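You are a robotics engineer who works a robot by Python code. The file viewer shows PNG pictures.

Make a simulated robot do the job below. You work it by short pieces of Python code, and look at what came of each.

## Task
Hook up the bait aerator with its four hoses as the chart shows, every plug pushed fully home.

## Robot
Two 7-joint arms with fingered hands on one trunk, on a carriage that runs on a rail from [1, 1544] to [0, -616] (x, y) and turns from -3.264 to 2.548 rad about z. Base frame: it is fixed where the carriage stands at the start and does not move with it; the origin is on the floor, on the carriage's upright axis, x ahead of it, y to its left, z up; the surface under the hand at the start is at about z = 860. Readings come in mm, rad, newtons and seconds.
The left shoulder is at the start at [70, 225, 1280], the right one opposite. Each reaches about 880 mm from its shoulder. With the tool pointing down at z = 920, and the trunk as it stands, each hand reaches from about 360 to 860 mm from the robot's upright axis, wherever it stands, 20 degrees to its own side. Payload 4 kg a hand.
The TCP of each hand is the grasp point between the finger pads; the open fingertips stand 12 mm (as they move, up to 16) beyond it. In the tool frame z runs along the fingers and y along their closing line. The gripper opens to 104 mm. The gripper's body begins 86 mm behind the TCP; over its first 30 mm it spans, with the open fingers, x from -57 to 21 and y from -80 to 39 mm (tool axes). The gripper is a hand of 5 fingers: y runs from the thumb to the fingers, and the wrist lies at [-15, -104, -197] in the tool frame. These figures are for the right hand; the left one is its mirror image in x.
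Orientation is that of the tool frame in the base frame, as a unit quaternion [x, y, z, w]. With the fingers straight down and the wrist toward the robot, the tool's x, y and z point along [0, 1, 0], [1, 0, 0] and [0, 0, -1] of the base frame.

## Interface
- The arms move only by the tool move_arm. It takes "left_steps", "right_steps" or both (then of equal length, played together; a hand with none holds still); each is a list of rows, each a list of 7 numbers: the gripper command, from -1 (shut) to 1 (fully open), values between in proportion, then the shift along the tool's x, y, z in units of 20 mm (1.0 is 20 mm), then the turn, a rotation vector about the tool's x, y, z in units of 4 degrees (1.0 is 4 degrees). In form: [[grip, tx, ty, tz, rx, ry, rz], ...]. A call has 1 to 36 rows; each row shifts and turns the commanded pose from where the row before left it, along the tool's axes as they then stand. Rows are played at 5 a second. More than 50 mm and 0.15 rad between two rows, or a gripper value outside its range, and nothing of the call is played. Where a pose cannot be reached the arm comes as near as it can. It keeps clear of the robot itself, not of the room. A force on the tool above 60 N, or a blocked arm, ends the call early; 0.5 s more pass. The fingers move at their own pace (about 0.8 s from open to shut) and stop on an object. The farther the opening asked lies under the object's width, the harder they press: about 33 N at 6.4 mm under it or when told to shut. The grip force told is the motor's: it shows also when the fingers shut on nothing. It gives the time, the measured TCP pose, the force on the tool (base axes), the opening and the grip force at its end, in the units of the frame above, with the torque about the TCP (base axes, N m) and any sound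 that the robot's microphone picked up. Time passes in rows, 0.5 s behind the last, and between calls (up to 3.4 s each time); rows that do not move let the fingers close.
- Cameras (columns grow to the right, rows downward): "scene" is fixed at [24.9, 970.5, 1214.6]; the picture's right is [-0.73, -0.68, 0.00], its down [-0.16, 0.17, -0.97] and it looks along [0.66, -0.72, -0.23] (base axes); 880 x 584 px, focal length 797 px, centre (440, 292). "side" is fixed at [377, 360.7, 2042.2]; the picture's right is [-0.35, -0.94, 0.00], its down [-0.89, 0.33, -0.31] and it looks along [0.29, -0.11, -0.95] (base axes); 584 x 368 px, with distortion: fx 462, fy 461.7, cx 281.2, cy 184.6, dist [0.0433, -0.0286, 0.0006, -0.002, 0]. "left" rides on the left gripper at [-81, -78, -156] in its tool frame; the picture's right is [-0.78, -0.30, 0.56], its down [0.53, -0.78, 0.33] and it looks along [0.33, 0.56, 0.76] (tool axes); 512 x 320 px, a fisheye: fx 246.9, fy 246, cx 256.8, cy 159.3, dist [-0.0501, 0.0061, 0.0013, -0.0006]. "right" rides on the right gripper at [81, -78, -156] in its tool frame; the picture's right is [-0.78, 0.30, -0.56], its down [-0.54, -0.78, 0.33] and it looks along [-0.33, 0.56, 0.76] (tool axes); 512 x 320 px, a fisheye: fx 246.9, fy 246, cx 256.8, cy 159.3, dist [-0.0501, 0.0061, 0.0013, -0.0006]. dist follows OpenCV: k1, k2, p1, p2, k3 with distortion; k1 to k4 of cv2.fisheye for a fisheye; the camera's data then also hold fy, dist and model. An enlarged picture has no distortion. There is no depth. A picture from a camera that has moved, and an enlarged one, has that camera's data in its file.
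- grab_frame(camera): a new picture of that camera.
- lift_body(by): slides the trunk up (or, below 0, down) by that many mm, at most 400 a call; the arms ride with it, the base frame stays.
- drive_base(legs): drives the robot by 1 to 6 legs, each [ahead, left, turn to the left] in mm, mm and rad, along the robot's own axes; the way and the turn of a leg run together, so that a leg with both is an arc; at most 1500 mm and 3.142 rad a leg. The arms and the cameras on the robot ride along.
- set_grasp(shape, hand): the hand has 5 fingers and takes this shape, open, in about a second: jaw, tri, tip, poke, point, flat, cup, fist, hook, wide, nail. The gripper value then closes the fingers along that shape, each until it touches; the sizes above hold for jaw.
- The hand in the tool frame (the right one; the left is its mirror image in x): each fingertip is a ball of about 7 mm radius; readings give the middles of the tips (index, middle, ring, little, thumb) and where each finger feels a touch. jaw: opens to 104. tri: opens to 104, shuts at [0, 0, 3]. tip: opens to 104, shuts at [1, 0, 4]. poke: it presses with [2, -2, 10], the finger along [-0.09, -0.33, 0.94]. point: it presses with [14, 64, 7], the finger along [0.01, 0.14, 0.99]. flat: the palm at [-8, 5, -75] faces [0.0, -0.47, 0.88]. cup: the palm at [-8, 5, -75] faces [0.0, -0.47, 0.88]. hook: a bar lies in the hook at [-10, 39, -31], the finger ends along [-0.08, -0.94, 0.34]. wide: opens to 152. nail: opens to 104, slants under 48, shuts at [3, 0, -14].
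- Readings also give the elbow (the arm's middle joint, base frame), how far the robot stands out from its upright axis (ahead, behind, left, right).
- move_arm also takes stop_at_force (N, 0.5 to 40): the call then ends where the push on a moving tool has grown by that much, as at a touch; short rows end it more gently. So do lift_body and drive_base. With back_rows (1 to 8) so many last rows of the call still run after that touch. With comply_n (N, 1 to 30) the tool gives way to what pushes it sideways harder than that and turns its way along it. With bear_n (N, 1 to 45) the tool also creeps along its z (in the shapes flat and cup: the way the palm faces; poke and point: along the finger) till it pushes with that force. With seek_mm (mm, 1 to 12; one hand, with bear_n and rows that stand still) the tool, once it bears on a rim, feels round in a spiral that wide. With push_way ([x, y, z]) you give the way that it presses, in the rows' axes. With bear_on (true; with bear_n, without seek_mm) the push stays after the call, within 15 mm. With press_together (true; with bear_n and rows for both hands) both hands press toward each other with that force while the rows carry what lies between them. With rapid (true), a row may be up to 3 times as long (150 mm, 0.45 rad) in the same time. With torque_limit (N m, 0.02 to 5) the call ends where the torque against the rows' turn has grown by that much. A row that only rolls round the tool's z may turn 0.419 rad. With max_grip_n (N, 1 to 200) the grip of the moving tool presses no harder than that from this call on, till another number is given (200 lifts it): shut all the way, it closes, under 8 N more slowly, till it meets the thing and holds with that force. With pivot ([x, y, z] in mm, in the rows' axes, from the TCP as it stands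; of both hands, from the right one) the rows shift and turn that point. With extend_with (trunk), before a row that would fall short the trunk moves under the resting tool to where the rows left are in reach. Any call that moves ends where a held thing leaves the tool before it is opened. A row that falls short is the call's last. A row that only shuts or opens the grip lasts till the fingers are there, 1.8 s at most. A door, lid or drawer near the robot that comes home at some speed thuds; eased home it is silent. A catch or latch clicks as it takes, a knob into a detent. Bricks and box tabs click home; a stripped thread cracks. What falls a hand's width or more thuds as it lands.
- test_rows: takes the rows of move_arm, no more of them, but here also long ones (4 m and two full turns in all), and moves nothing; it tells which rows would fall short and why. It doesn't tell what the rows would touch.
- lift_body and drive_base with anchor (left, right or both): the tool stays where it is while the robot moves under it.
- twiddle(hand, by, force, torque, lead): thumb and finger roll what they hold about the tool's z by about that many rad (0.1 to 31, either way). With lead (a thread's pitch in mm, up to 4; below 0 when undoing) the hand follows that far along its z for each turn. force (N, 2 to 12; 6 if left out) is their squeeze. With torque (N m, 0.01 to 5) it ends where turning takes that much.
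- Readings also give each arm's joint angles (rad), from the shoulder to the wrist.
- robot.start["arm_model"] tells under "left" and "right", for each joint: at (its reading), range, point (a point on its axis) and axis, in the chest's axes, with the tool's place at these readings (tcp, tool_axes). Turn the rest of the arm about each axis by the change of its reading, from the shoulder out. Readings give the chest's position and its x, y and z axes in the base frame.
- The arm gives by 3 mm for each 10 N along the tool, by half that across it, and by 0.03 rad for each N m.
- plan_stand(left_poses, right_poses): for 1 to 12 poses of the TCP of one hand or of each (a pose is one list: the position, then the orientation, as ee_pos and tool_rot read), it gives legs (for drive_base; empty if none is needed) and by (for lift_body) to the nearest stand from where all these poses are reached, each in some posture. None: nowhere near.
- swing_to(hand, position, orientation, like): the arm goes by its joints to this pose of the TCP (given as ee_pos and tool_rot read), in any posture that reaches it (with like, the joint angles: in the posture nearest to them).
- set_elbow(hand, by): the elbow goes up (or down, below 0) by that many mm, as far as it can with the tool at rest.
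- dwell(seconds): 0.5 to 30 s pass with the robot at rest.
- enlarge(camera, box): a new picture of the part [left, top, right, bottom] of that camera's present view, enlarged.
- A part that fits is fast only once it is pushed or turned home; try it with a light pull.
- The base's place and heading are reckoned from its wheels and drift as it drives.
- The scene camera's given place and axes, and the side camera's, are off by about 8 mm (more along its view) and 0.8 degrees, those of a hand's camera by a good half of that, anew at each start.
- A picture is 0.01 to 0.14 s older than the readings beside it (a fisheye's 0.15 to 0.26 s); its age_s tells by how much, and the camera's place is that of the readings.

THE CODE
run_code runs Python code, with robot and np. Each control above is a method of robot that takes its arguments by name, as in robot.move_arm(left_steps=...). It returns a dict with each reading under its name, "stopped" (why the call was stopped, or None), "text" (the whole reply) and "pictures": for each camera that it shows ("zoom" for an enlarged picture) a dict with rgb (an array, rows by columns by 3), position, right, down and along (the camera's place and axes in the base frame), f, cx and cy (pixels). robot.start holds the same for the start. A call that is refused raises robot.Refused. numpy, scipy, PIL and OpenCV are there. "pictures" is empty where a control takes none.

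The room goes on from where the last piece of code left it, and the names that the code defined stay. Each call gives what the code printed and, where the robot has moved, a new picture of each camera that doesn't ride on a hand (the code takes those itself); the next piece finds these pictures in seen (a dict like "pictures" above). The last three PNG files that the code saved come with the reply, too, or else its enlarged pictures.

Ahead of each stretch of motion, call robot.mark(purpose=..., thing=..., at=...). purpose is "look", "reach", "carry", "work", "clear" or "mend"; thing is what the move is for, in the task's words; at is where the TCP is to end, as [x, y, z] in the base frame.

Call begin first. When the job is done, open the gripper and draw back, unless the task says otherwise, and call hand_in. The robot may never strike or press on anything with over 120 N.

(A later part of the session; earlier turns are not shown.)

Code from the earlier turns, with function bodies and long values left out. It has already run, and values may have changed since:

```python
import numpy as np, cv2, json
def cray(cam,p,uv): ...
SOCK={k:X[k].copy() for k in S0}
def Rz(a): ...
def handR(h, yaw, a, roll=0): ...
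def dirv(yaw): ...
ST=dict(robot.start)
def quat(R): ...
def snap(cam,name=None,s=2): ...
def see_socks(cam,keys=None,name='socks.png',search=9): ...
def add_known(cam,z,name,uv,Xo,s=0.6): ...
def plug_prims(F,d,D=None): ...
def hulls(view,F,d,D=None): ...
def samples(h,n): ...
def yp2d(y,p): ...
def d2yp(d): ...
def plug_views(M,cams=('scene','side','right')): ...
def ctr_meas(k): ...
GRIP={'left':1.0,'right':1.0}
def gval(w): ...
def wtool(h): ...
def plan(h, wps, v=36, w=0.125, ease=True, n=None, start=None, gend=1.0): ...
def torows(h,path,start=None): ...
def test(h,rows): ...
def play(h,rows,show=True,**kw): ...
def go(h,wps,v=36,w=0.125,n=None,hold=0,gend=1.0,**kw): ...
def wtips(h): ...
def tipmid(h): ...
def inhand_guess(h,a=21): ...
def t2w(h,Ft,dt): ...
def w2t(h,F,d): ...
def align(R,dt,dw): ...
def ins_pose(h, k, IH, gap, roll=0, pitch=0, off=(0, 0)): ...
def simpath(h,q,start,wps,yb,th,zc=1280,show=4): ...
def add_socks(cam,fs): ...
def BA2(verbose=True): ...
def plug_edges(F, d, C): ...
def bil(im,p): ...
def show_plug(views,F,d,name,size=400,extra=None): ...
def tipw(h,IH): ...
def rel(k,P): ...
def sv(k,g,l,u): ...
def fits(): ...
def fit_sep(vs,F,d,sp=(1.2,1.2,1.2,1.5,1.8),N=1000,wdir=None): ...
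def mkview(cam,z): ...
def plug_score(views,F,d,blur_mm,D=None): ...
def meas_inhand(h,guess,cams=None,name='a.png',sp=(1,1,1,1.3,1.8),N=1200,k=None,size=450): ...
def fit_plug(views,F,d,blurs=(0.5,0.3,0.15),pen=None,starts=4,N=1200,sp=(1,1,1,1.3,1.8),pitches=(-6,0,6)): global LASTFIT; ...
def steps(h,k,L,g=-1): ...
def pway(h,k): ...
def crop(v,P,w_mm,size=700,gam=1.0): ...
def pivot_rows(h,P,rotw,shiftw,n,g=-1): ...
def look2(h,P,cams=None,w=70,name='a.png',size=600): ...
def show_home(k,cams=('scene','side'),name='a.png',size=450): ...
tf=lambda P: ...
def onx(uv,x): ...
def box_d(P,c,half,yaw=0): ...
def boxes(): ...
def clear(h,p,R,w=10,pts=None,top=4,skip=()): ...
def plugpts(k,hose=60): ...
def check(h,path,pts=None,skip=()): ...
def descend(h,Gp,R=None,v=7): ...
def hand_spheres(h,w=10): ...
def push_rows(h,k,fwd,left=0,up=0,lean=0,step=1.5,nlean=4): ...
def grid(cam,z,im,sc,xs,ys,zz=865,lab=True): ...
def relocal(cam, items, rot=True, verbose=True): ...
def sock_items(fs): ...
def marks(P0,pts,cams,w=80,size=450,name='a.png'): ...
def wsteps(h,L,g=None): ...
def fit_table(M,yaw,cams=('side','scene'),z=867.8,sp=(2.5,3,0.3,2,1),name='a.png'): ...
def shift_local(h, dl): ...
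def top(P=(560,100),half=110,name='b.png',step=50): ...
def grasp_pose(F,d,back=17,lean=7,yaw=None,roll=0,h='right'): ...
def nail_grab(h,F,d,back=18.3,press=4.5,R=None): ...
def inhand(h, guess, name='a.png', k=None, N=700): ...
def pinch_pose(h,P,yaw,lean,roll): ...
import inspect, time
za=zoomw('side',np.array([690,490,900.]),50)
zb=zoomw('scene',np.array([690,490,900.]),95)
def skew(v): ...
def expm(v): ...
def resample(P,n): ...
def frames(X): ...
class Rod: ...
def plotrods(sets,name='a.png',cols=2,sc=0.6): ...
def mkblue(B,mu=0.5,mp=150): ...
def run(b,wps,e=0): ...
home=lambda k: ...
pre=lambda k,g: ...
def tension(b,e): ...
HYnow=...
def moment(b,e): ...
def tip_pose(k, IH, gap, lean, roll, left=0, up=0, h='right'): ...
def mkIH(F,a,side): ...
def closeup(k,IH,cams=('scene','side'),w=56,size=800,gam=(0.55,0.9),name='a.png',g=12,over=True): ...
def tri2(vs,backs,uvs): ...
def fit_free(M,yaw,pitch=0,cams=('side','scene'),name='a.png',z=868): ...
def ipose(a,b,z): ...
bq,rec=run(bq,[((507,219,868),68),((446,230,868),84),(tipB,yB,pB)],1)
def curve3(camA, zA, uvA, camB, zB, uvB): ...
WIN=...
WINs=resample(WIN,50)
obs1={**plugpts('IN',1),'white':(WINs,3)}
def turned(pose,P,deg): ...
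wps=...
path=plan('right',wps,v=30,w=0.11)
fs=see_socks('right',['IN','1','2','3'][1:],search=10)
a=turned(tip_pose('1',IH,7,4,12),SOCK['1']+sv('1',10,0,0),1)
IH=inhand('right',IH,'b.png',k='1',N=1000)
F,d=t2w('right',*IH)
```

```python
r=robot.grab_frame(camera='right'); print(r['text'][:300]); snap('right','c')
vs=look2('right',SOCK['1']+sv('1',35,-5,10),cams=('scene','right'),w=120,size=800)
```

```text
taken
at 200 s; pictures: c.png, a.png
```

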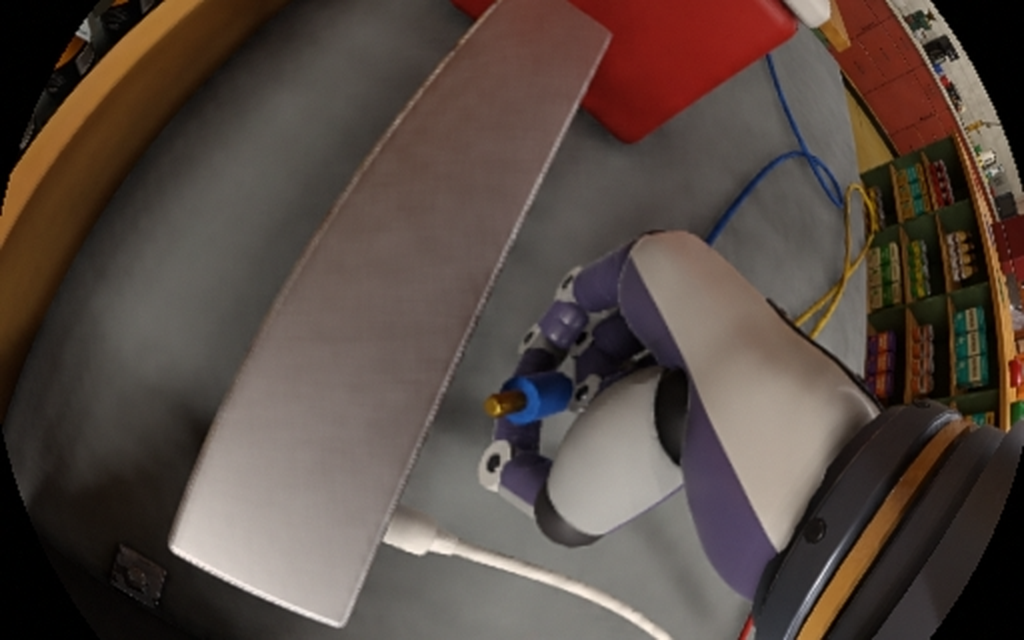

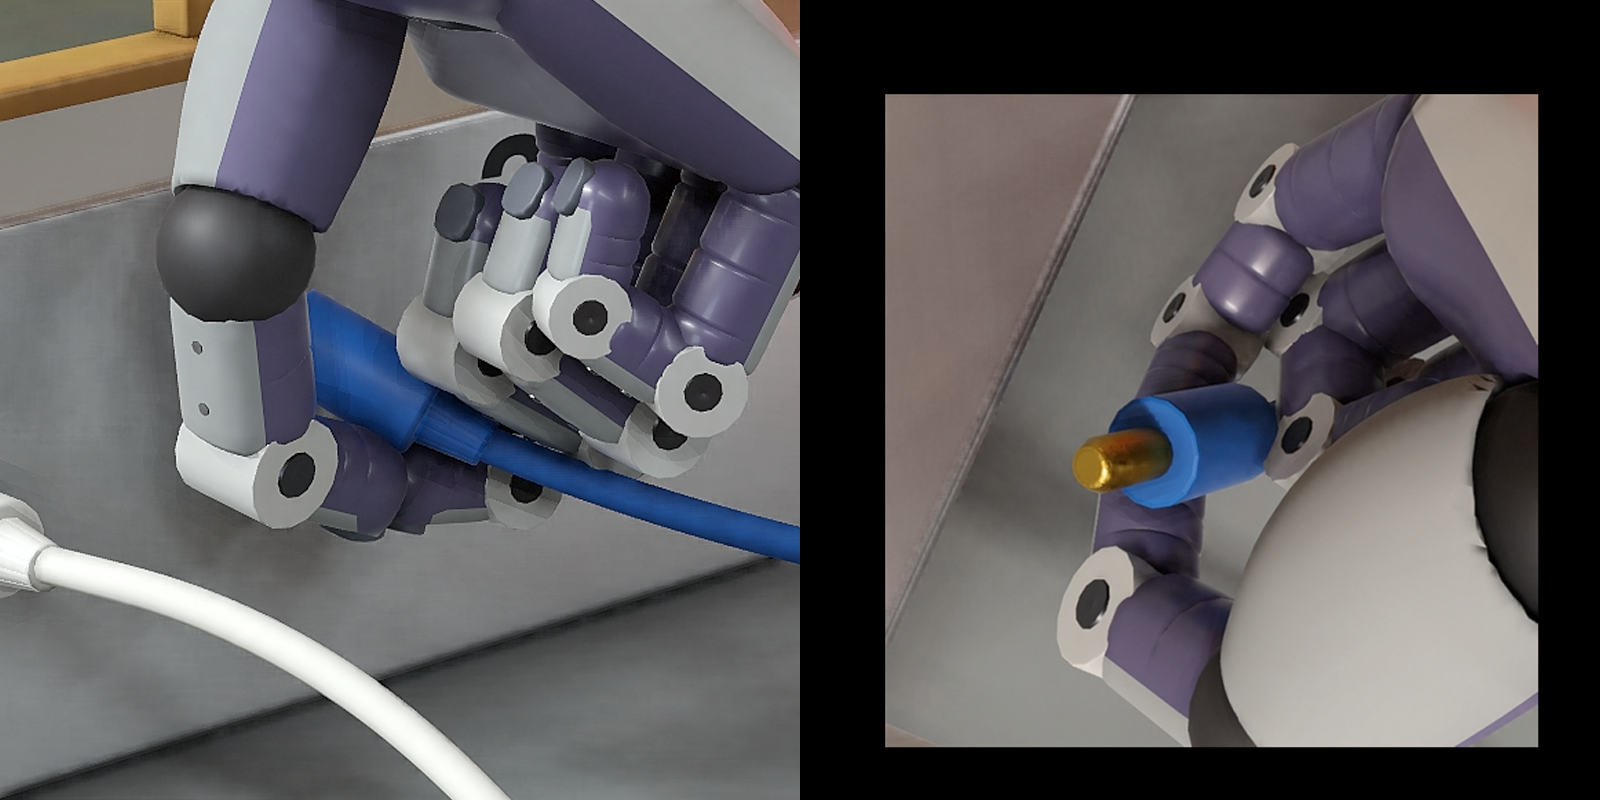

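```python
b1s,rec=run(bq,[((500,245,990),80,5),((600,245,990),60,5),((690,290,960),35,3),((740,345,918),13,3),(pre('1',9),0),((772,368,935),45,25)],1); sets=[]
for tip,yw in(((722,338,868),50),((700,325,868),55),((735,350,868),45)):
    b,rec=run(b1s,[(tip,yw,0)],1); print(tip,yw,'moment',moment(b,1)); b.free(1); b.settle(60); X=b.nodes(); print('   free ->',X[-1],d2yp((X[-1]-X[-2])/48)); sets.append((str(tip),[HYnow]+rec+[X]))
plotrods(sets)
```

```text
(722, 338, 868) 50 moment [ -7.96   2.43 -23.98]
   free -> [713.9  343.56 867.23] [71.87  2.6 ]
(700, 325, 868) 55 moment [ -8.14   1.74 -24.36]
   free -> [694.8  328.63 867.24] [76.05  2.63]
(735, 350, 868) 45 moment [ -7.72   3.02 -25.03]
   free -> [723.39 357.95 867.21] [68.96  2.56]
at 200 s; pictures: a.png
```

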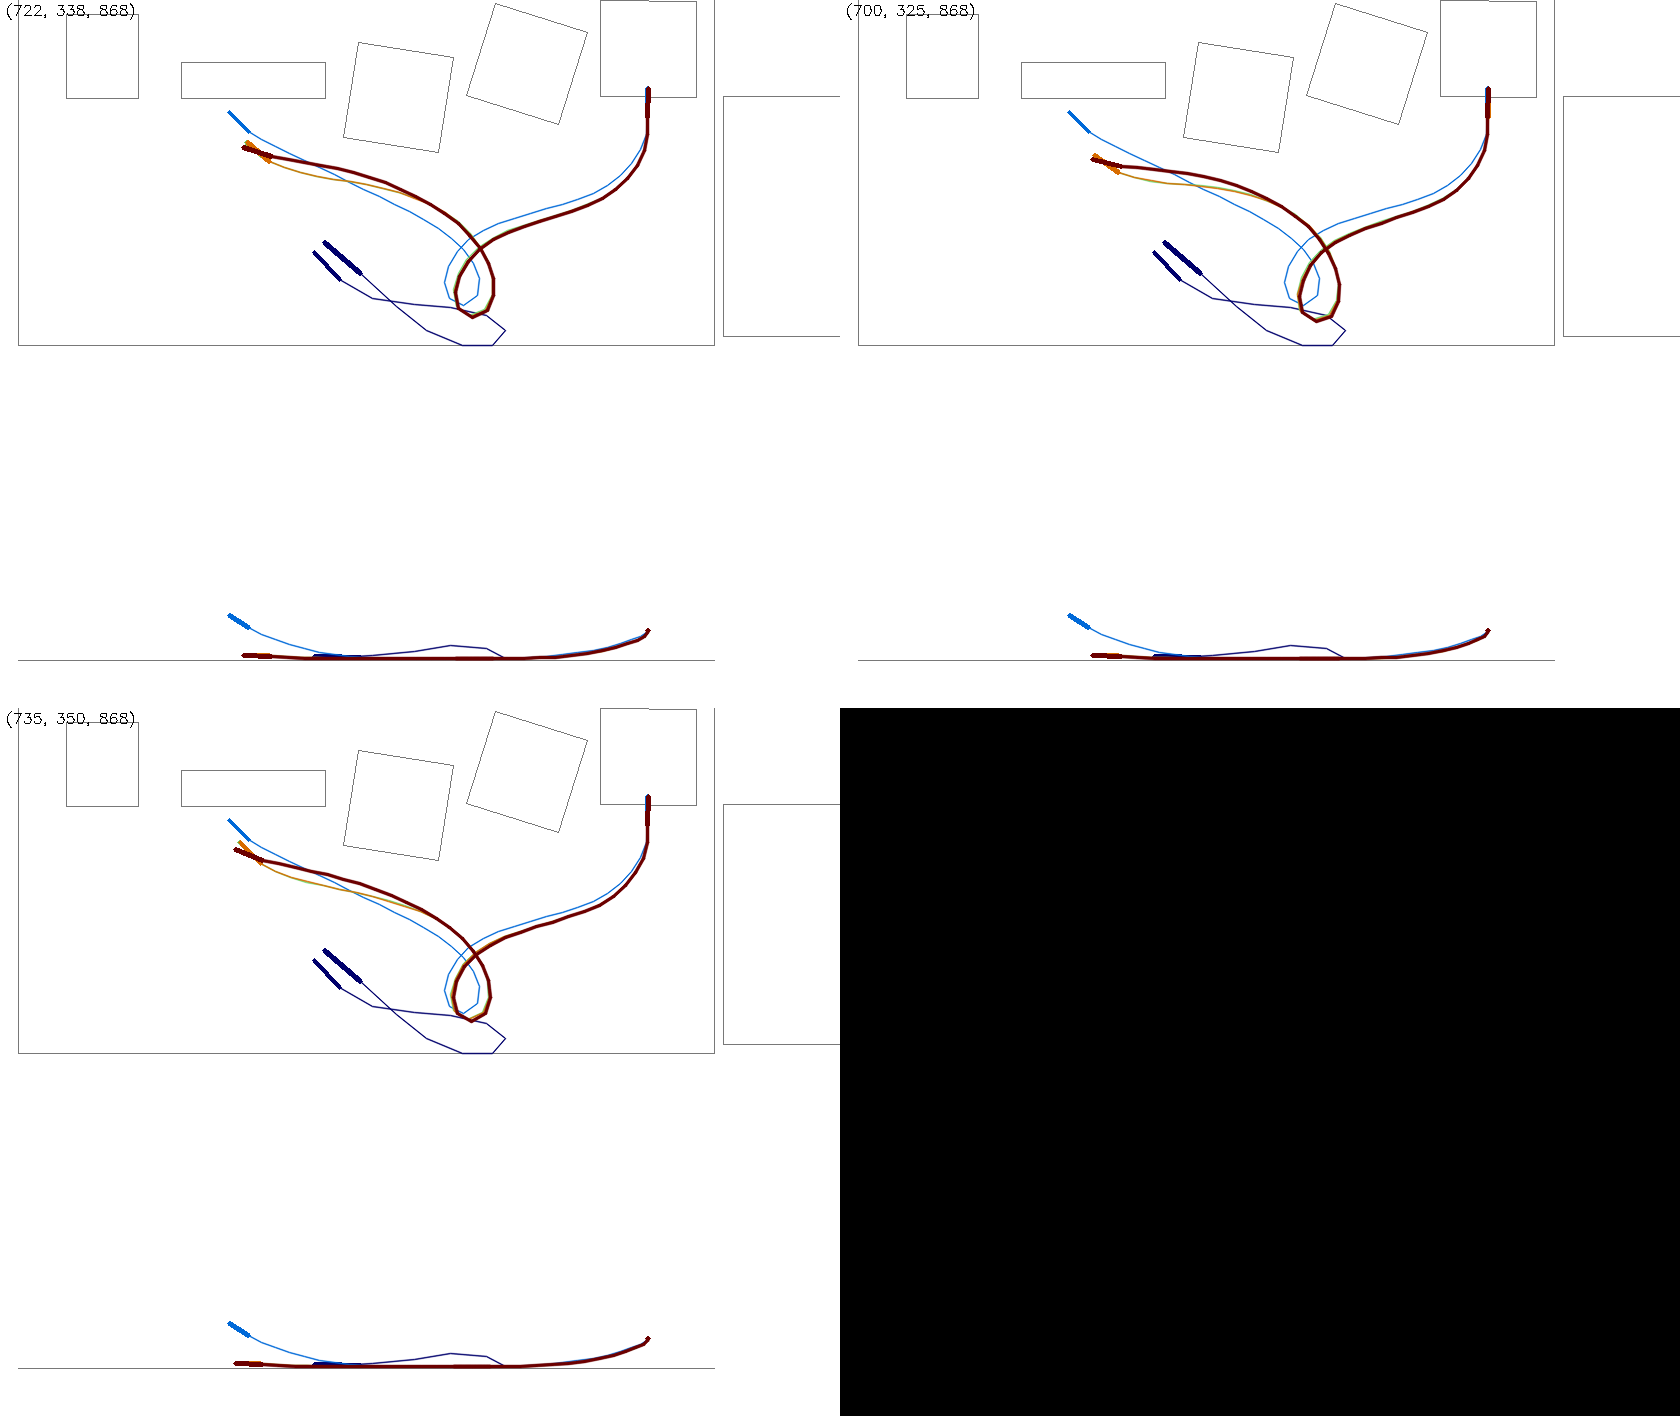

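```python
a=pinch_pose('right',(718,328,871),60,8,0); m_=pinch_pose('right',(738,342,893),32,6,6)
robot.mark(purpose='mend',thing='blue plug that slipped in the pinch: set it down and grip anew',at=[float(v) for v in a[0]])
check('right',plan('right',[m_,a],v=14,w=0.09),obs1,skip=('table',))
r=go('right',[m_,a],v=14,w=0.09,hold=1); print(wtips('right')[[0,4]])
vs=look2('right',tipmid('right'),cams=('scene','right'),w=120,size=700,name='b.png')
```

```text
min clearance (12.4, 'INplug', 5) row 0 of 14
t 201.0 stopped stopped in row 3 (right hand): the held thing left the tool; the commanded pose is now the measured one base [4.2, 550.9, 0.445] chest z 1275.8
  right [759.9, 355.6, 891.8] [0.994, -0.006, 0.037, -0.101] F [-0.5, 0.1, -0.5] T [-0.03, -0.01, -0.01] w 0.0 gf 16.0 q [1.016, 0.812, -1.075, 1.023, 0.815, -1.642, 2.204]
  extra {"right joints allow a turn about the tool's z of": [0.698, -1.745], 'stopped in row 3 (right hand)': 'the held thing left the tool; the commanded pose is now the measured one'}
  world [755.62 359.16 891.73] tips [[5.3, 2.5, -13.6], [2.7, -7.3, -14.6]]
[[759.87 353.88 904.89]
 [757.25 363.33 907.66]]
at 201 s; pictures: scene, side, b.png
```

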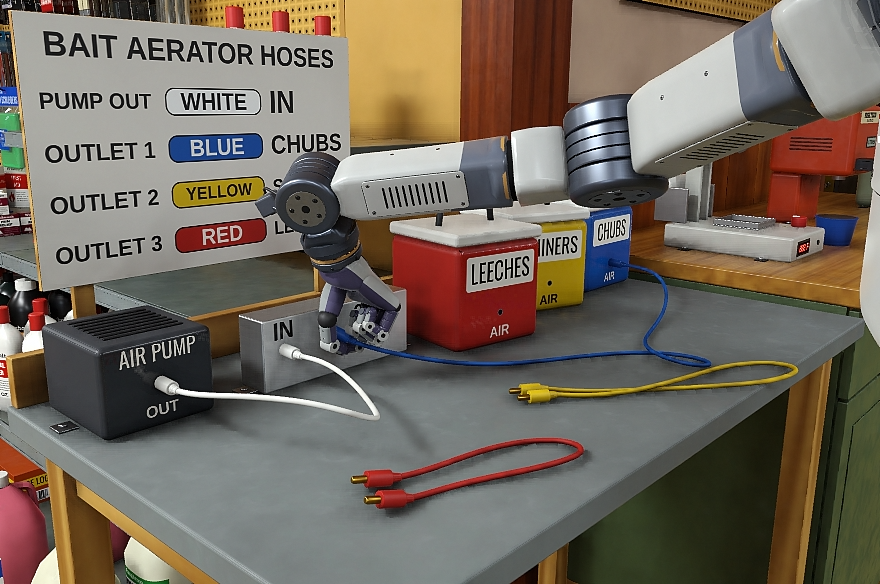

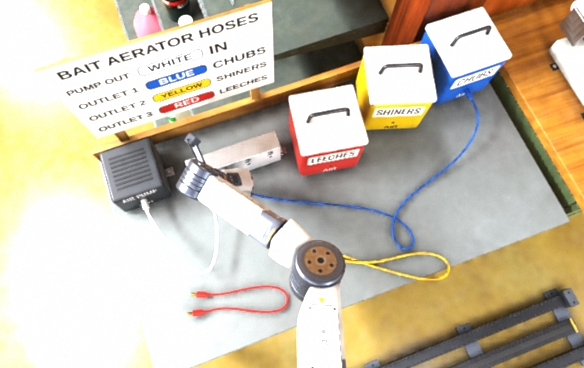

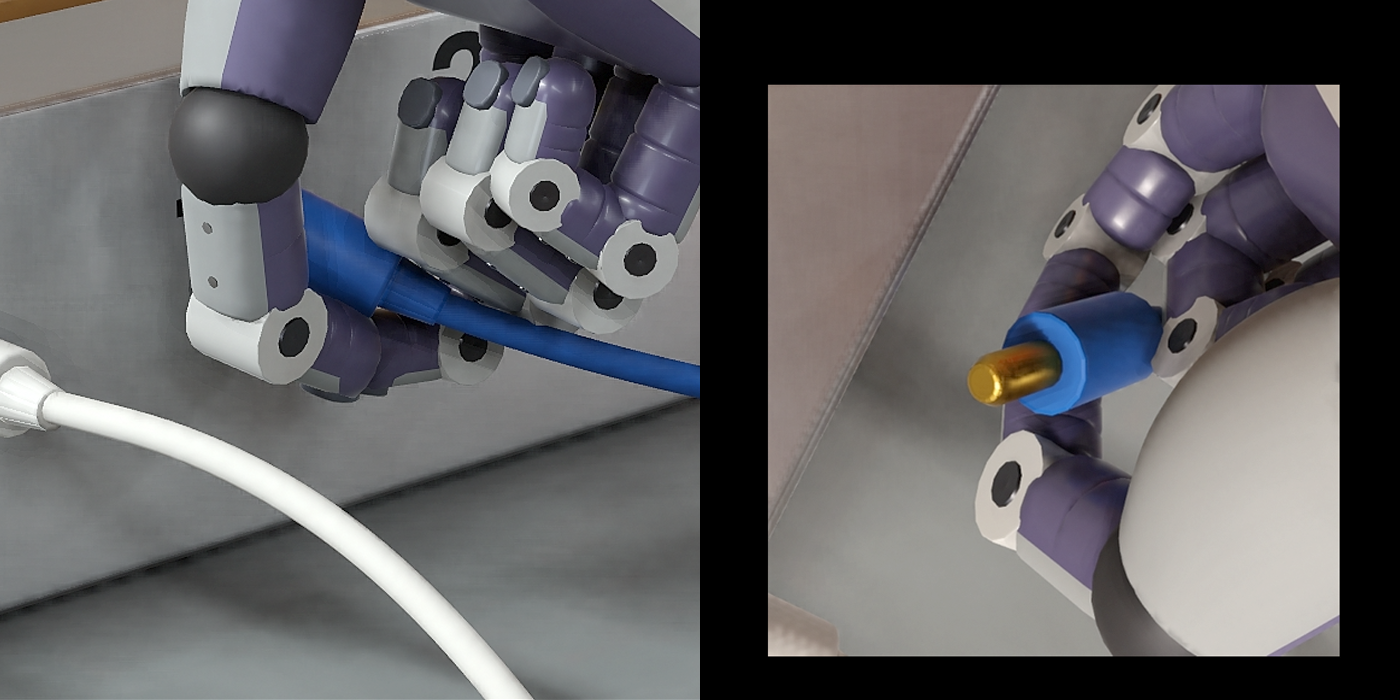

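```python
r=go('right',[m_,a],v=14,w=0.09,hold=1); print(wtips('right')[[0,4]])
vs=look2('right',tipmid('right'),cams=('scene','right'),w=120,size=700,name='b.png')
```

```text
t 204.6 stopped None base [4.2, 551.0, 0.447] chest z 1273.8
  right [720.1, 323.8, 857.2] [0.864, 0.499, 0.061, -0.035] F [0.5, 0.1, 0.3] T [-0.03, 0.01, -0.02] w 0.0 gf 14.0 q [0.791, 1.197, -1.23, 1.536, 0.581, -0.991, 1.712]
  extra {"right joints allow a turn about the tool's z of": [1.92, -0.698]}
  world [715.81 327.37 857.13] tips [[3.6, 2.8, -14.0], [2.7, -7.3, -14.6]]
[[719.03 327.36 871.5 ]
 [709.79 331.57 871.96]]
at 205 s; pictures: scene, side, b.png
```

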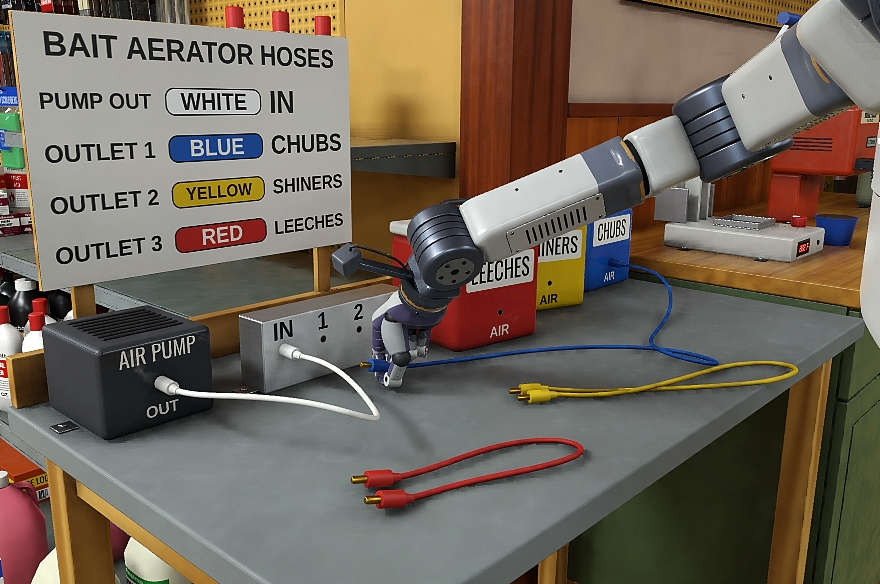

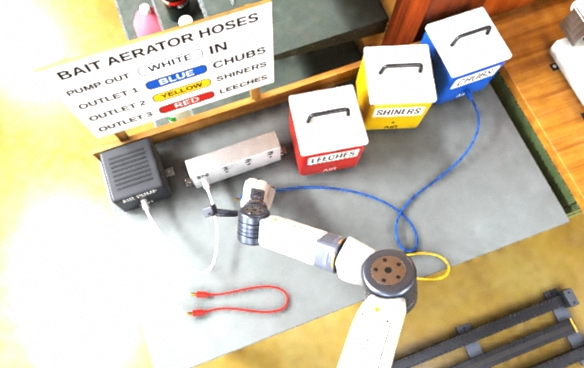

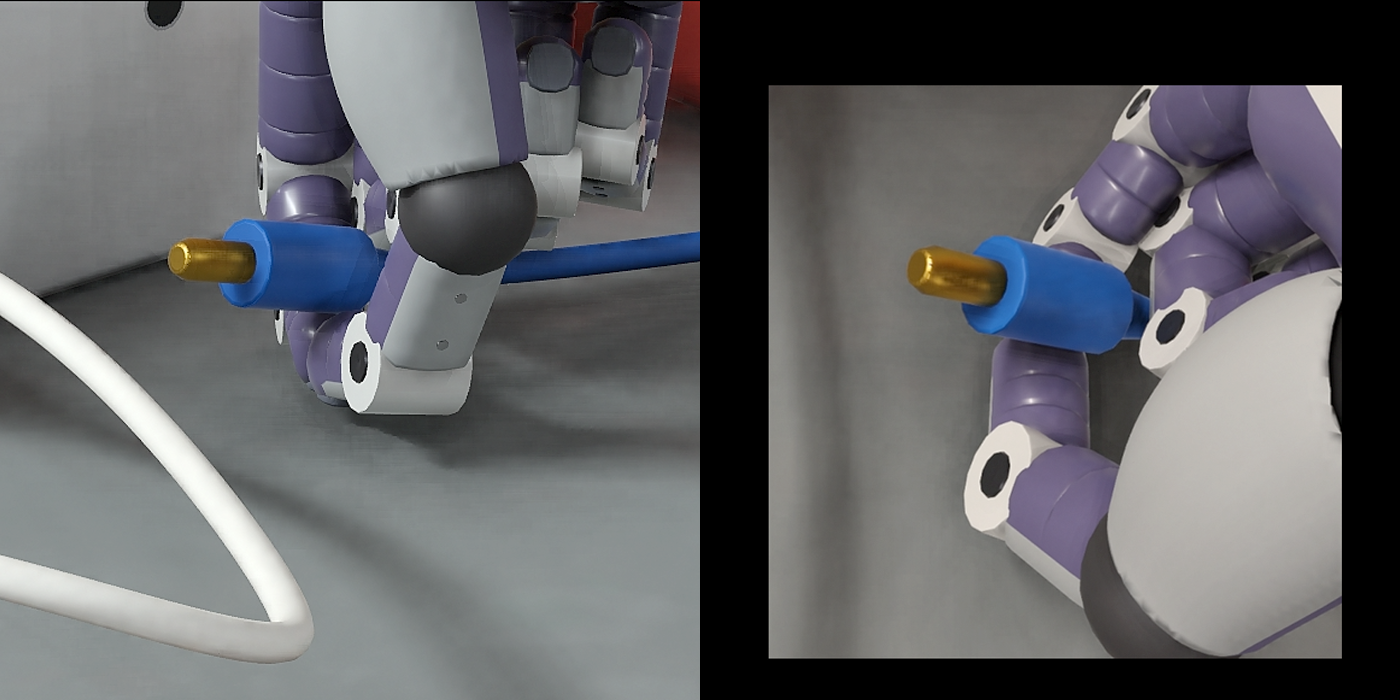

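```python
rows=[wsteps('right',[(0,0,dz)],gval(w))[0] for w,dz in((7,-0.8),(13,-0.5),(19,0),(25,0),(25,0),(25,0),(25,0))]
r=play('right',rows); print(wtips('right')[[0,4]])
p,R=wtool('right'); FB,dB=fit_table(tipmid('right')+dirv(70)*8,70,cams=('right','scene'),z=868); print('tool',w2t('right',FB,dB))
vs=look2('right',tipmid('right'),cams=('scene','right'),w=120,size=700,name='b.png')
```

```text
t 207.2 stopped None base [4.2, 551.0, 0.447] chest z 1273.8
  right [721.2, 324.5, 854.9] [0.864, 0.499, 0.06, -0.036] F [0.2, -0.4, -0.1] T [-0.02, -0.03, 0.04] w 25.3 gf 0.1 q [0.791, 1.194, -1.23, 1.531, 0.581, -0.99, 1.712]
  extra {'left_mean force': [0.16, 0.01, 0.22], 'right_mean force': [-0.19, -0.12, -0.09], "right joints allow a turn about the tool's z of": [1.92, -0.698]}
  world [716.91 328.07 854.83] tips [[1.9, 19.7, -14.2], [2.4, -20.5, -15.2]]
[[733.95 318.12 869.11]
 [699.31 338.52 870.26]]
[729.74 352.21 868.97] [76.14  5.18] 0.743
tool (array([ 29.02,  -0.98, -10.19]), array([ 0.96, -0.28,  0.04]))
at 207 s; pictures: scene, side, a.png, b.png
```

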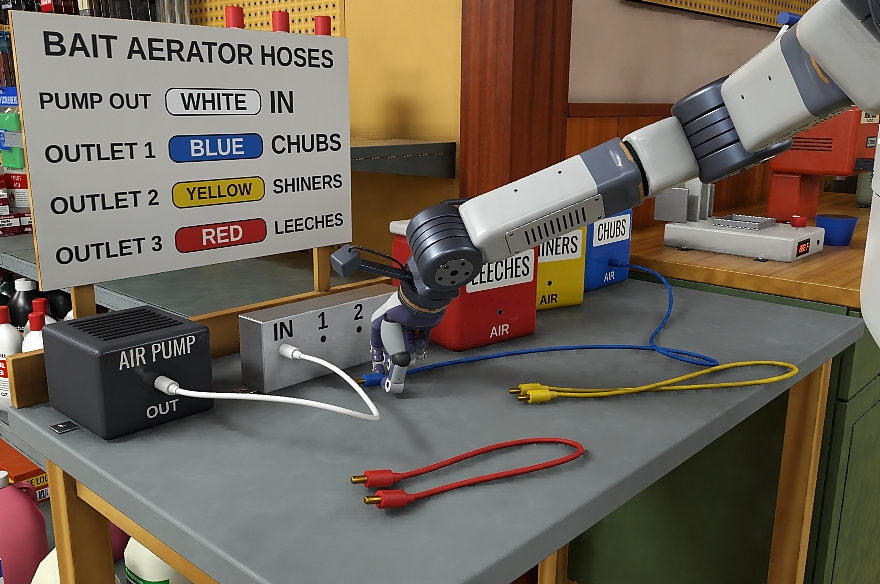

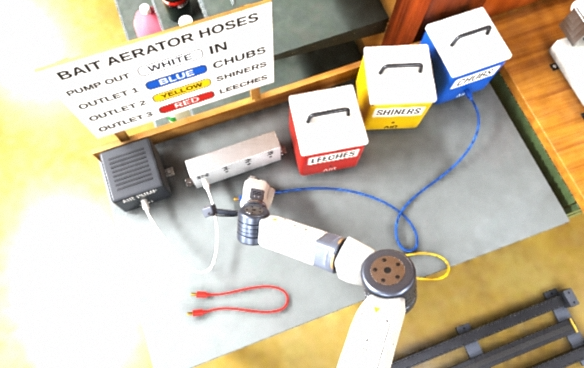

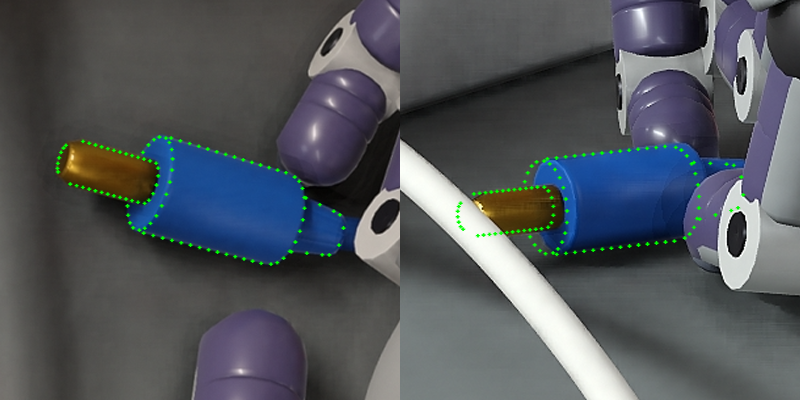

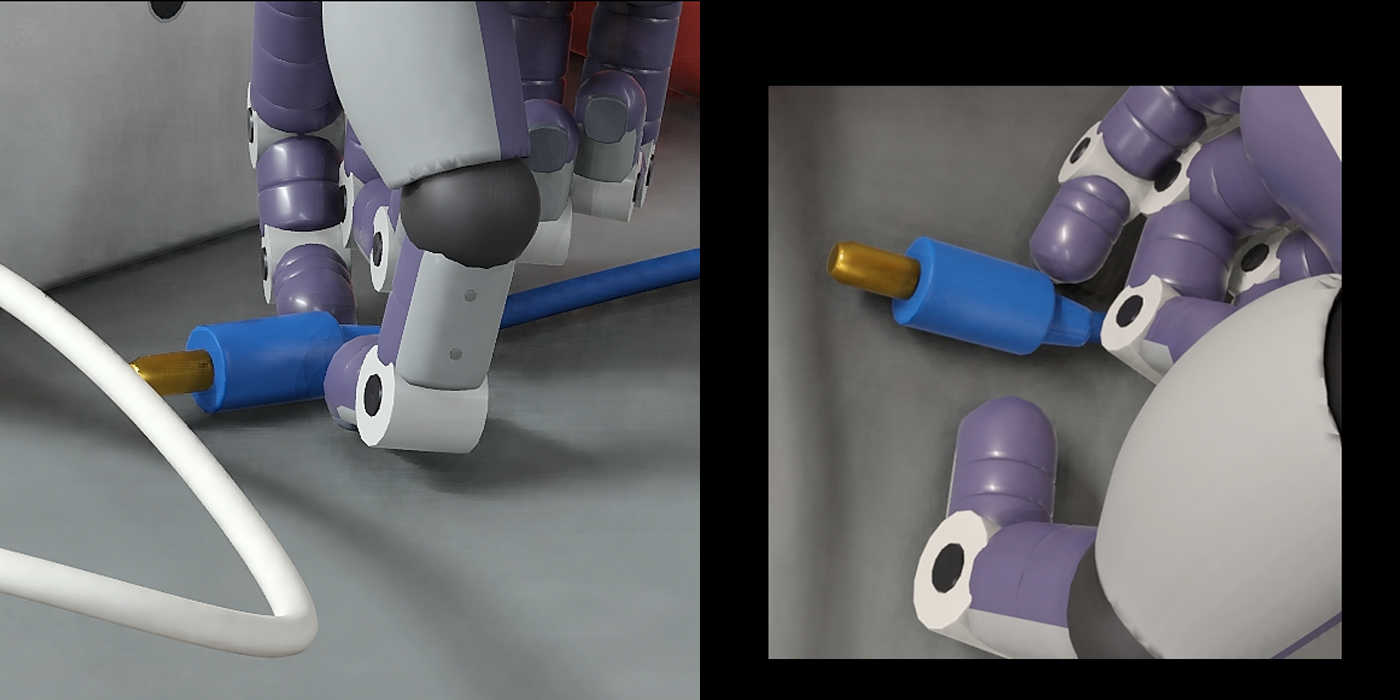

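```python
def inhand_q(h,guess,k=None,name='a.png',N=350,starts=2):
    t=time.time(); F,d=t2w(h,*guess); vs=plug_views(F-d*6,(h,)); p,R=wtool(h); tm=np.array(ST[h+'_fingertips'])[[0,4]].mean(0)
    def pen(F_,d_):
        Ft,dt=R.T@(F_-p),R.T@d_; q=Ft+dt*(tm[0]-Ft[0])/dt[0]; return 0.015*(q[1]-tm[1])**2
    F2,d2,sc=fit_plug(vs,F,d,blurs=(0.5,0.2),N=N,starts=starts,sp=(1,1,1,1.2,1.6),pen=pen); Ft,dt=w2t(h,F2,d2); q=Ft+dt*(tm[0]-Ft[0])/dt[0]
    print('tool F',Ft,'a',np.degrees(np.arctan2(dt[2],abs(dt[0]))).round(1),'side',np.degrees(np.arcsin(dt[1])).round(1),'axis - tips',(q-tm)[1:],'score',round(sc,2),'world yaw/pitch',d2yp(d2),'took',round(time.time()-t,1))
    if k: print('BALL rel (gap,left,up)',rel(k,F2+11*d2))
    show_plug(vs,F2,d2,name,400); return Ft,dt
def seat(h,F,d,back=16.5,R=None,rise=1.3,v=9):
    Gp=F-back*d; p,R0=wtool(h); R=R0 if R is None else R; tm=np.array(ST[h+'_fingertips'])[[0,4]].mean(0); g=GRIP[h]
    r=go(h,[(np.array([Gp[0],Gp[1],869.5])-R@tm,R,g)],v=v,w=0.08,stop_at_force=5,show=False)
    e=Gp-tipmid(h); print('down',tipmid(h),'err',e[:2],r['stopped'])
    if r['stopped'] and tipmid(h)[2]>872.5: return None
    p,R=wtool(h); dn=[float(x) for x in R.T@np.array([0,0,-1.])]
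    r=play(h,wsteps(h,[(e[0]*0.8,e[1]*0.8,-1.2),(0,0,-0.8),(0,0,0),(0,0,0)]),bear_n=2.5,push_way=dn,show=False); z0=wtool(h)[0][2]
    print('touch',wtips(h)[[0,4]],'F',r.get(h+'_mean force'),'tcp z',z0)
    r=play(h,wsteps(h,[(0,0,0.75+rise)])+[[-1,0,0,0,0,0,0]]*4,max_grip_n=9)
    print('rose',wtool(h)[0][2]-z0,'tips',wtips(h)[[0,4]]); return r
yw=d2yp(dB)[0]; r=seat('right',FB,yp2d(yw,0),R=handR('right',yw-1,8,0),v=6)
IH=inhand_q('right',mkIH((19.5,-1.5,-12.5),5,-1))
vs=look2('right',tipmid('right'),cams=('scene',),w=70,size=800,name='b.png')
```

```text
down [724.74 337.07 869.38] err [ 1.05 -0.88] None
touch [[744.53 331.08 866.54]
 [706.23 340.39 868.27]] F [-0.3, -0.22, 3.14] tcp z 852.9282721930194
t 211.6 stopped None base [4.2, 550.9, 0.447] chest z 1273.5
  right [730.5, 330.0, 853.4] [0.79, 0.609, 0.054, -0.041] F [-1.1, -0.7, 1.3] T [-0.03, 0.0, 0.02] w 10.4 gf 8.7 q [0.794, 1.211, -1.246, 1.478, 0.661, -0.77, 1.429]
  extra {'left_mean force': [0.07, -0.2, 0.3], 'right_mean force': [0.1, -0.31, 1.88], 'right_touch': [[2.6, 6.6, -13.8], None, None, None, [2.0, -7.8, -15.2]], "right joints allow a turn about the tool's z of": [2.094, -0.524]}
  world [726.21 333.57 853.33] tips [[2.1, 10.9, -14.0], [2.9, -14.0, -15.8]]
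rose 0.39999999999997726 tips [[736.78 330.98 867.49]
 [712.84 337.85 869.36]]
tool F [ 19.65  -2.68 -11.79] a 1.9 side -1.9 axis - tips [-0.55  2.53] score 0.66 world yaw/pitch [77.18  5.85] took 6.0
at 212 s; pictures: scene, side, a.png, b.png
```

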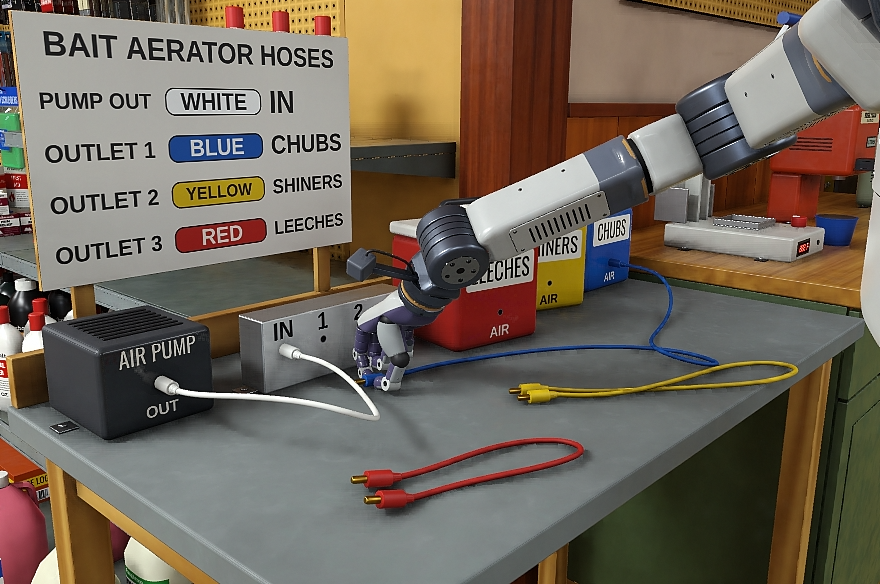

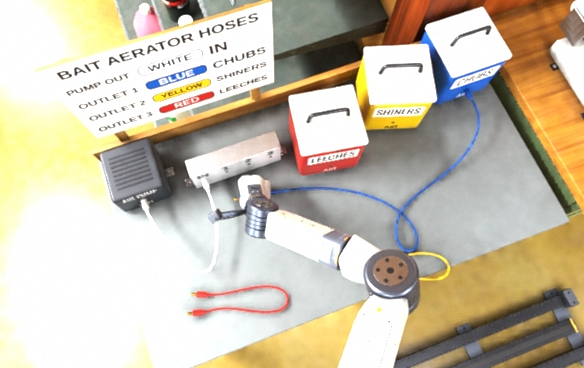

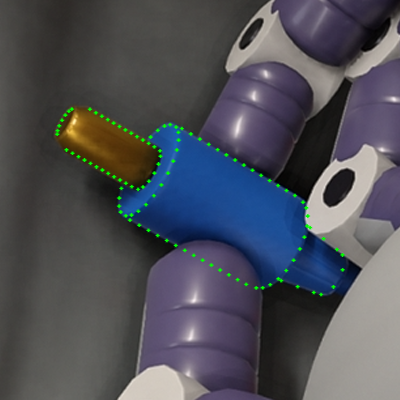

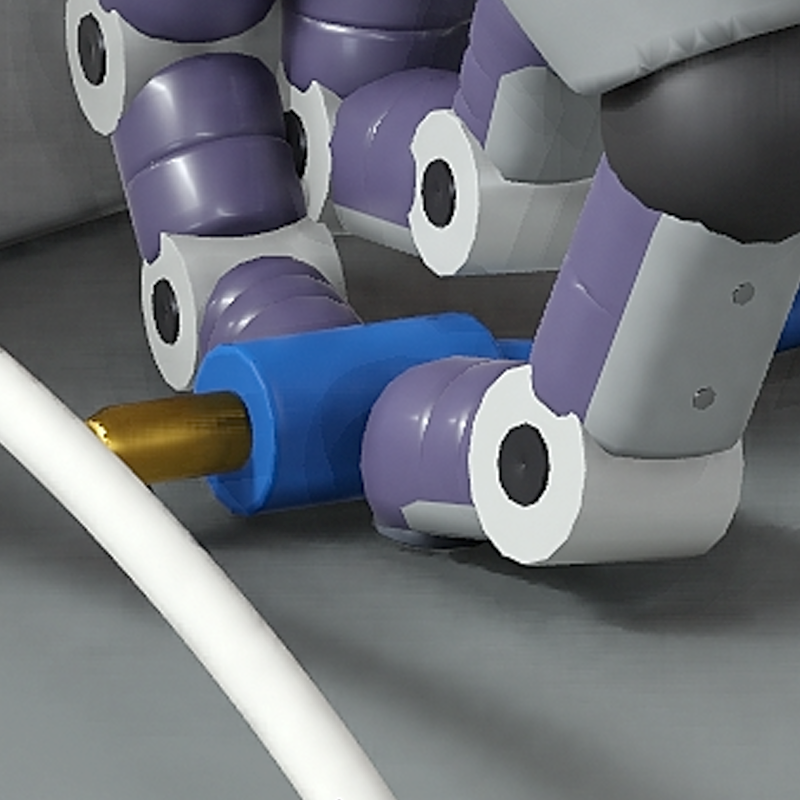

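```python
IH=mkIH((20.0,-2.6,-13.3),2,-4)
a=turned(tip_pose('1',IH,7,4,12),SOCK['1']+sv('1',10,0,0),1)
robot.mark(purpose='carry',thing='blue hose plug to outlet 1',at=[float(v) for v in a[0]])
p,R=wtool('right'); wps=[(p+[0,0,14],R),pinch_pose('right',(728,345,905),36,6,7),turned(tip_pose('1',IH,24,4,12,left=-1),SOCK['1']+sv('1',27,0,0),6),a]
check('right',plan('right',wps,v=16,w=0.11)[1:],obs1)
r=go('right',wps,v=16,w=0.11,hold=2,max_grip_n=13)
def grab_views(h,IH,cams):
    F,d=t2w(h,*IH); return plug_views(F-d*6,cams)
vs=grab_views('right',IH,('right','scene'))
F,d=t2w('right',*IH); F2,d2,sc=fit_plug(vs,F,d,(0.5,0.3,0.15),N=900,sp=(1,1,1,1.3,1.8),starts=3); IH=w2t('right',F2,d2)
print('tool',IH,'yaw/pitch',d2yp(d2),sc,'BALL',rel('1',F2+11*d2),'tail',rel('1',F2-34*d2),'pinch',rel('1',tipmid('right'))); show_plug(vs,F2,d2,'a.png',600)
vs2=look2('right',tipmid('right'),cams=('scene','right'),w=80,size=600,name='b.png')
```

```text
min clearance (11.3, 'INplug', 5) row 13 of 14
t 215.3 stopped None base [4.2, 550.9, 0.447] chest z 1279.8
  right [760.3, 358.4, 894.4] [0.993, -0.026, 0.038, -0.106] F [-0.6, -0.8, -0.3] T [0.03, -0.01, 0.04] w 7.9 gf 12.4 q [1.011, 0.791, -1.049, 0.99, 0.808, -1.648, 2.222]
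  extra {'left_mean force': [0.41, -0.03, -0.37], 'right_mean force': [0.31, -0.07, -0.06], 'right_touch': [[2.5, 5.7, -13.8], None, None, None, [1.8, -8.4, -14.1]], "right joints allow a turn about the tool's z of": [0.524, -1.745]}
  world [756.02 361.96 894.33] tips [[2.5, 10.2, -12.2], [1.9, -13.5, -15.2]]
tool (array([ 19.03,  -1.99, -12.59]), array([ 0.99, -0.12,  0.06])) yaw/pitch [4.14 2.22] 0.4855350852012634 BALL [11.54  2.79 -1.23] tail [56.37 -0.61 -2.98] pinch [39.36  2.35 -1.82]
at 216 s; pictures: scene, side, a.png, b.png
```

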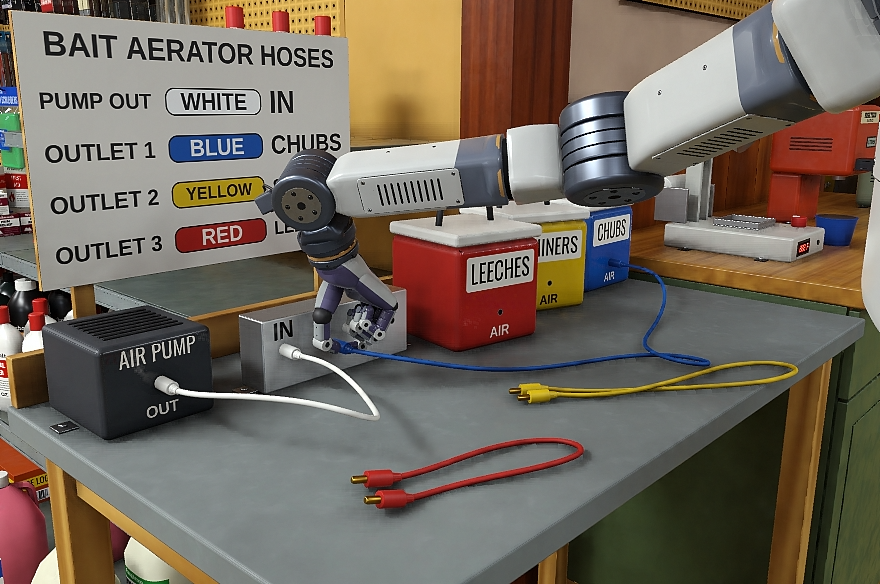

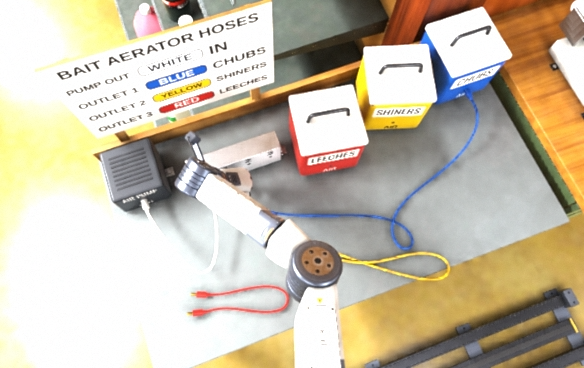

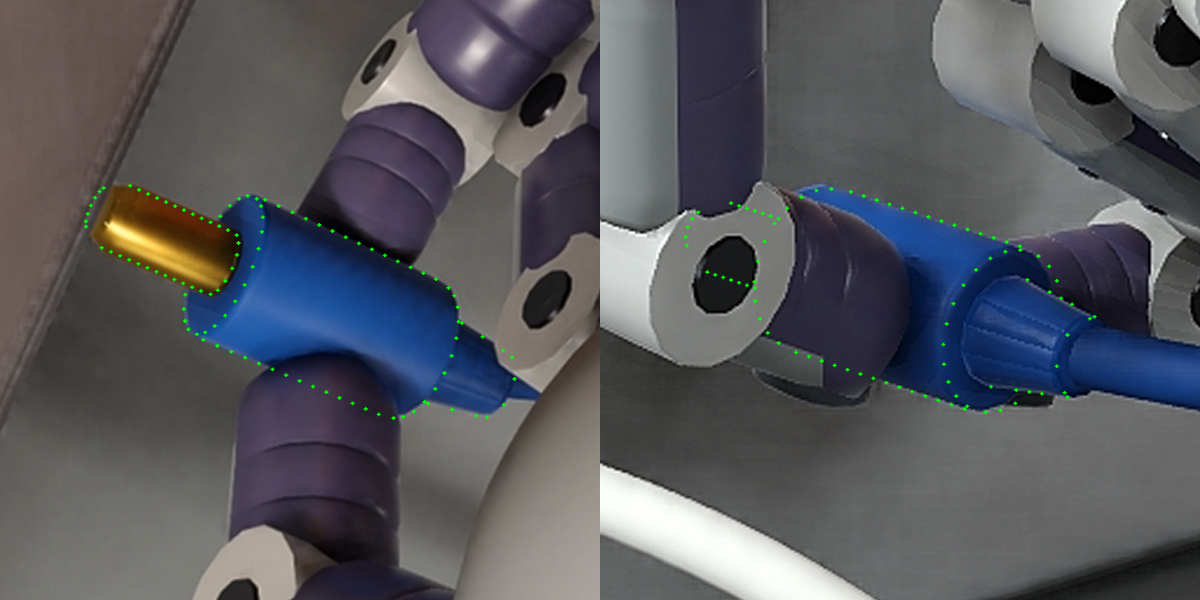

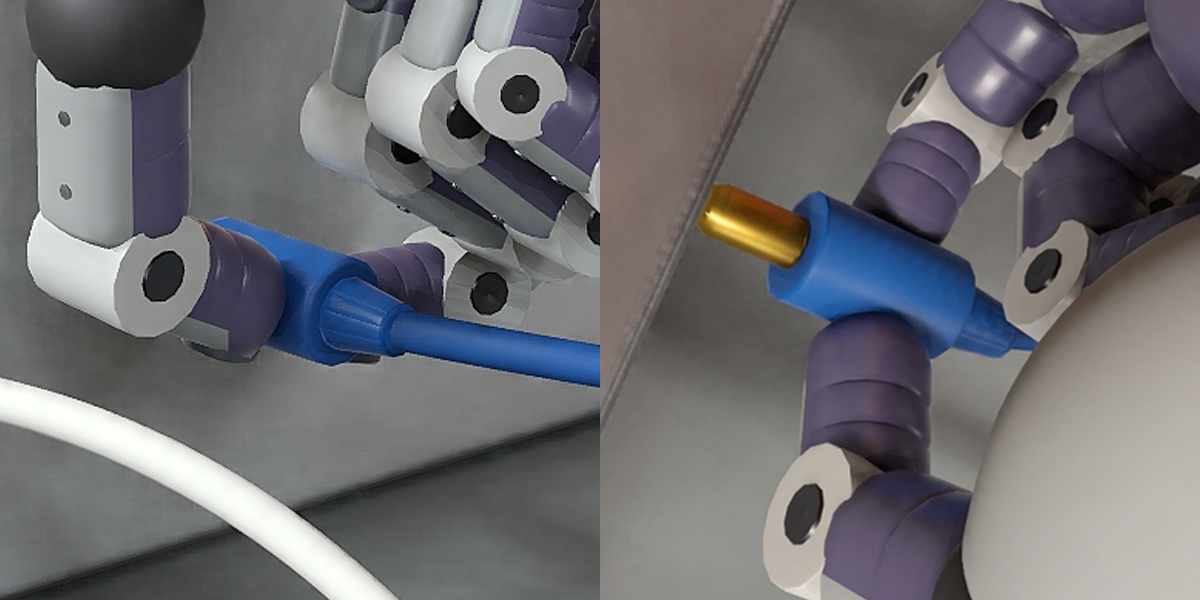

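```python
vw=plug_views(SOCK['IN']+sv('IN',18,0,0),('scene','side','right')); print(len(vw))
Fw,dw,sc=fit_plug([vw[0]],SOCK['IN'].copy(),dirv(0),(0.4,0.2),N=600,sp=(0.5,0.5,0.5,0.7,0.7),starts=2,pen=lambda F_,d_:0.05*((F_-SOCK['IN'])**2).sum(),pitches=(0,)); print('scene',rel('IN',Fw),d2yp(dw),sc,'tail',rel('IN',Fw-28*dw))
Fh,dh,sc=fit_plug([vw[-1]],Fw,dw,(0.5,0.2),N=900,sp=(1,1,0.3,0.5,0.5),starts=3,pen=lambda F_,d_:0.3*((F_-24*d_)[2]-(Fw-24*dw)[2])**2+20*((d_-dw)**2).sum(),pitches=(0,)); print('hand',rel('IN',Fh),d2yp(dh),sc,'tail',rel('IN',Fh-28*dh))
show_plug([vw[0]],Fw,dw,'a.png',500); show_plug([vw[-1]],Fh,dh,'b.png',500)
```

```text
3
scene [-0.24  0.2  -0.06] [-0.03  1.97] 0.5172570258872824 tail [27.74  0.12 -1.02]
hand [-1.52 -0.99 -0.04] [-0.42  2.  ] 0.18980695581657203 tail [26.46 -0.88 -1.01]
at 216 s; pictures: a.png, b.png
```

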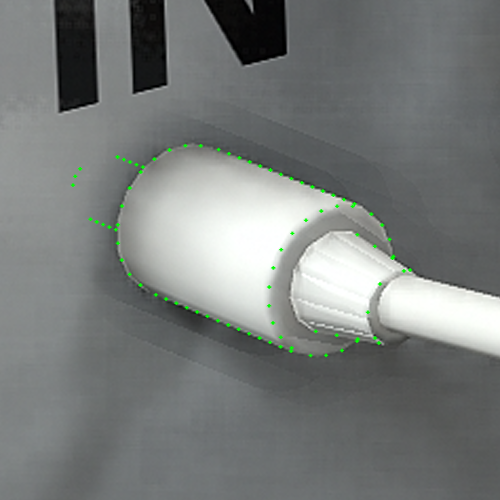

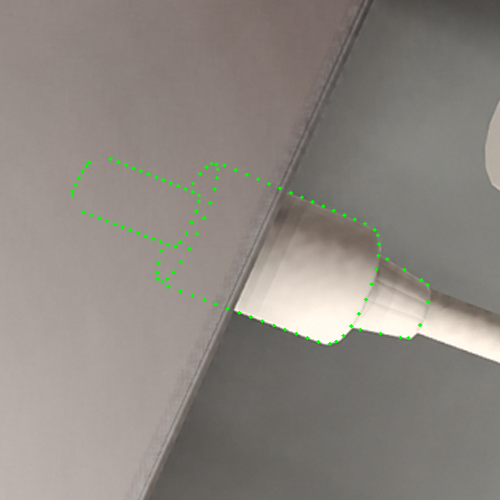

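```python
shift_local('right',(Fh-28*dh)-(Fw-28*dw))
def two_view(k,IH,cams=('right','scene'),N=900):
    vs=grab_views('right',IH,cams); F,d=t2w('right',*IH); F2,d2,sc=fit_plug(vs,F,d,(0.5,0.3,0.15),N=N,sp=(1,1,1,1.3,1.8),starts=3); IH=w2t('right',F2,d2)
    print('tool',IH,'yaw/pitch',d2yp(d2),round(sc,2),'BALL',rel(k,F2+11*d2),'tail',rel(k,F2-34*d2),'pinch',rel(k,tipmid('right'))); show_plug(vs,F2,d2,'a.png',600); return IH
IH=two_view('1',IH)
```

```text
tool (array([ 19.47,  -2.81, -13.29]), array([ 0.99, -0.14,  0.05])) yaw/pitch [4.79 2.95] 0.49 BALL [12.41  4.55 -0.2 ] tail [57.18  0.64 -2.52] pinch [40.64  3.35 -1.82]
at 216 s; pictures: a.png
```

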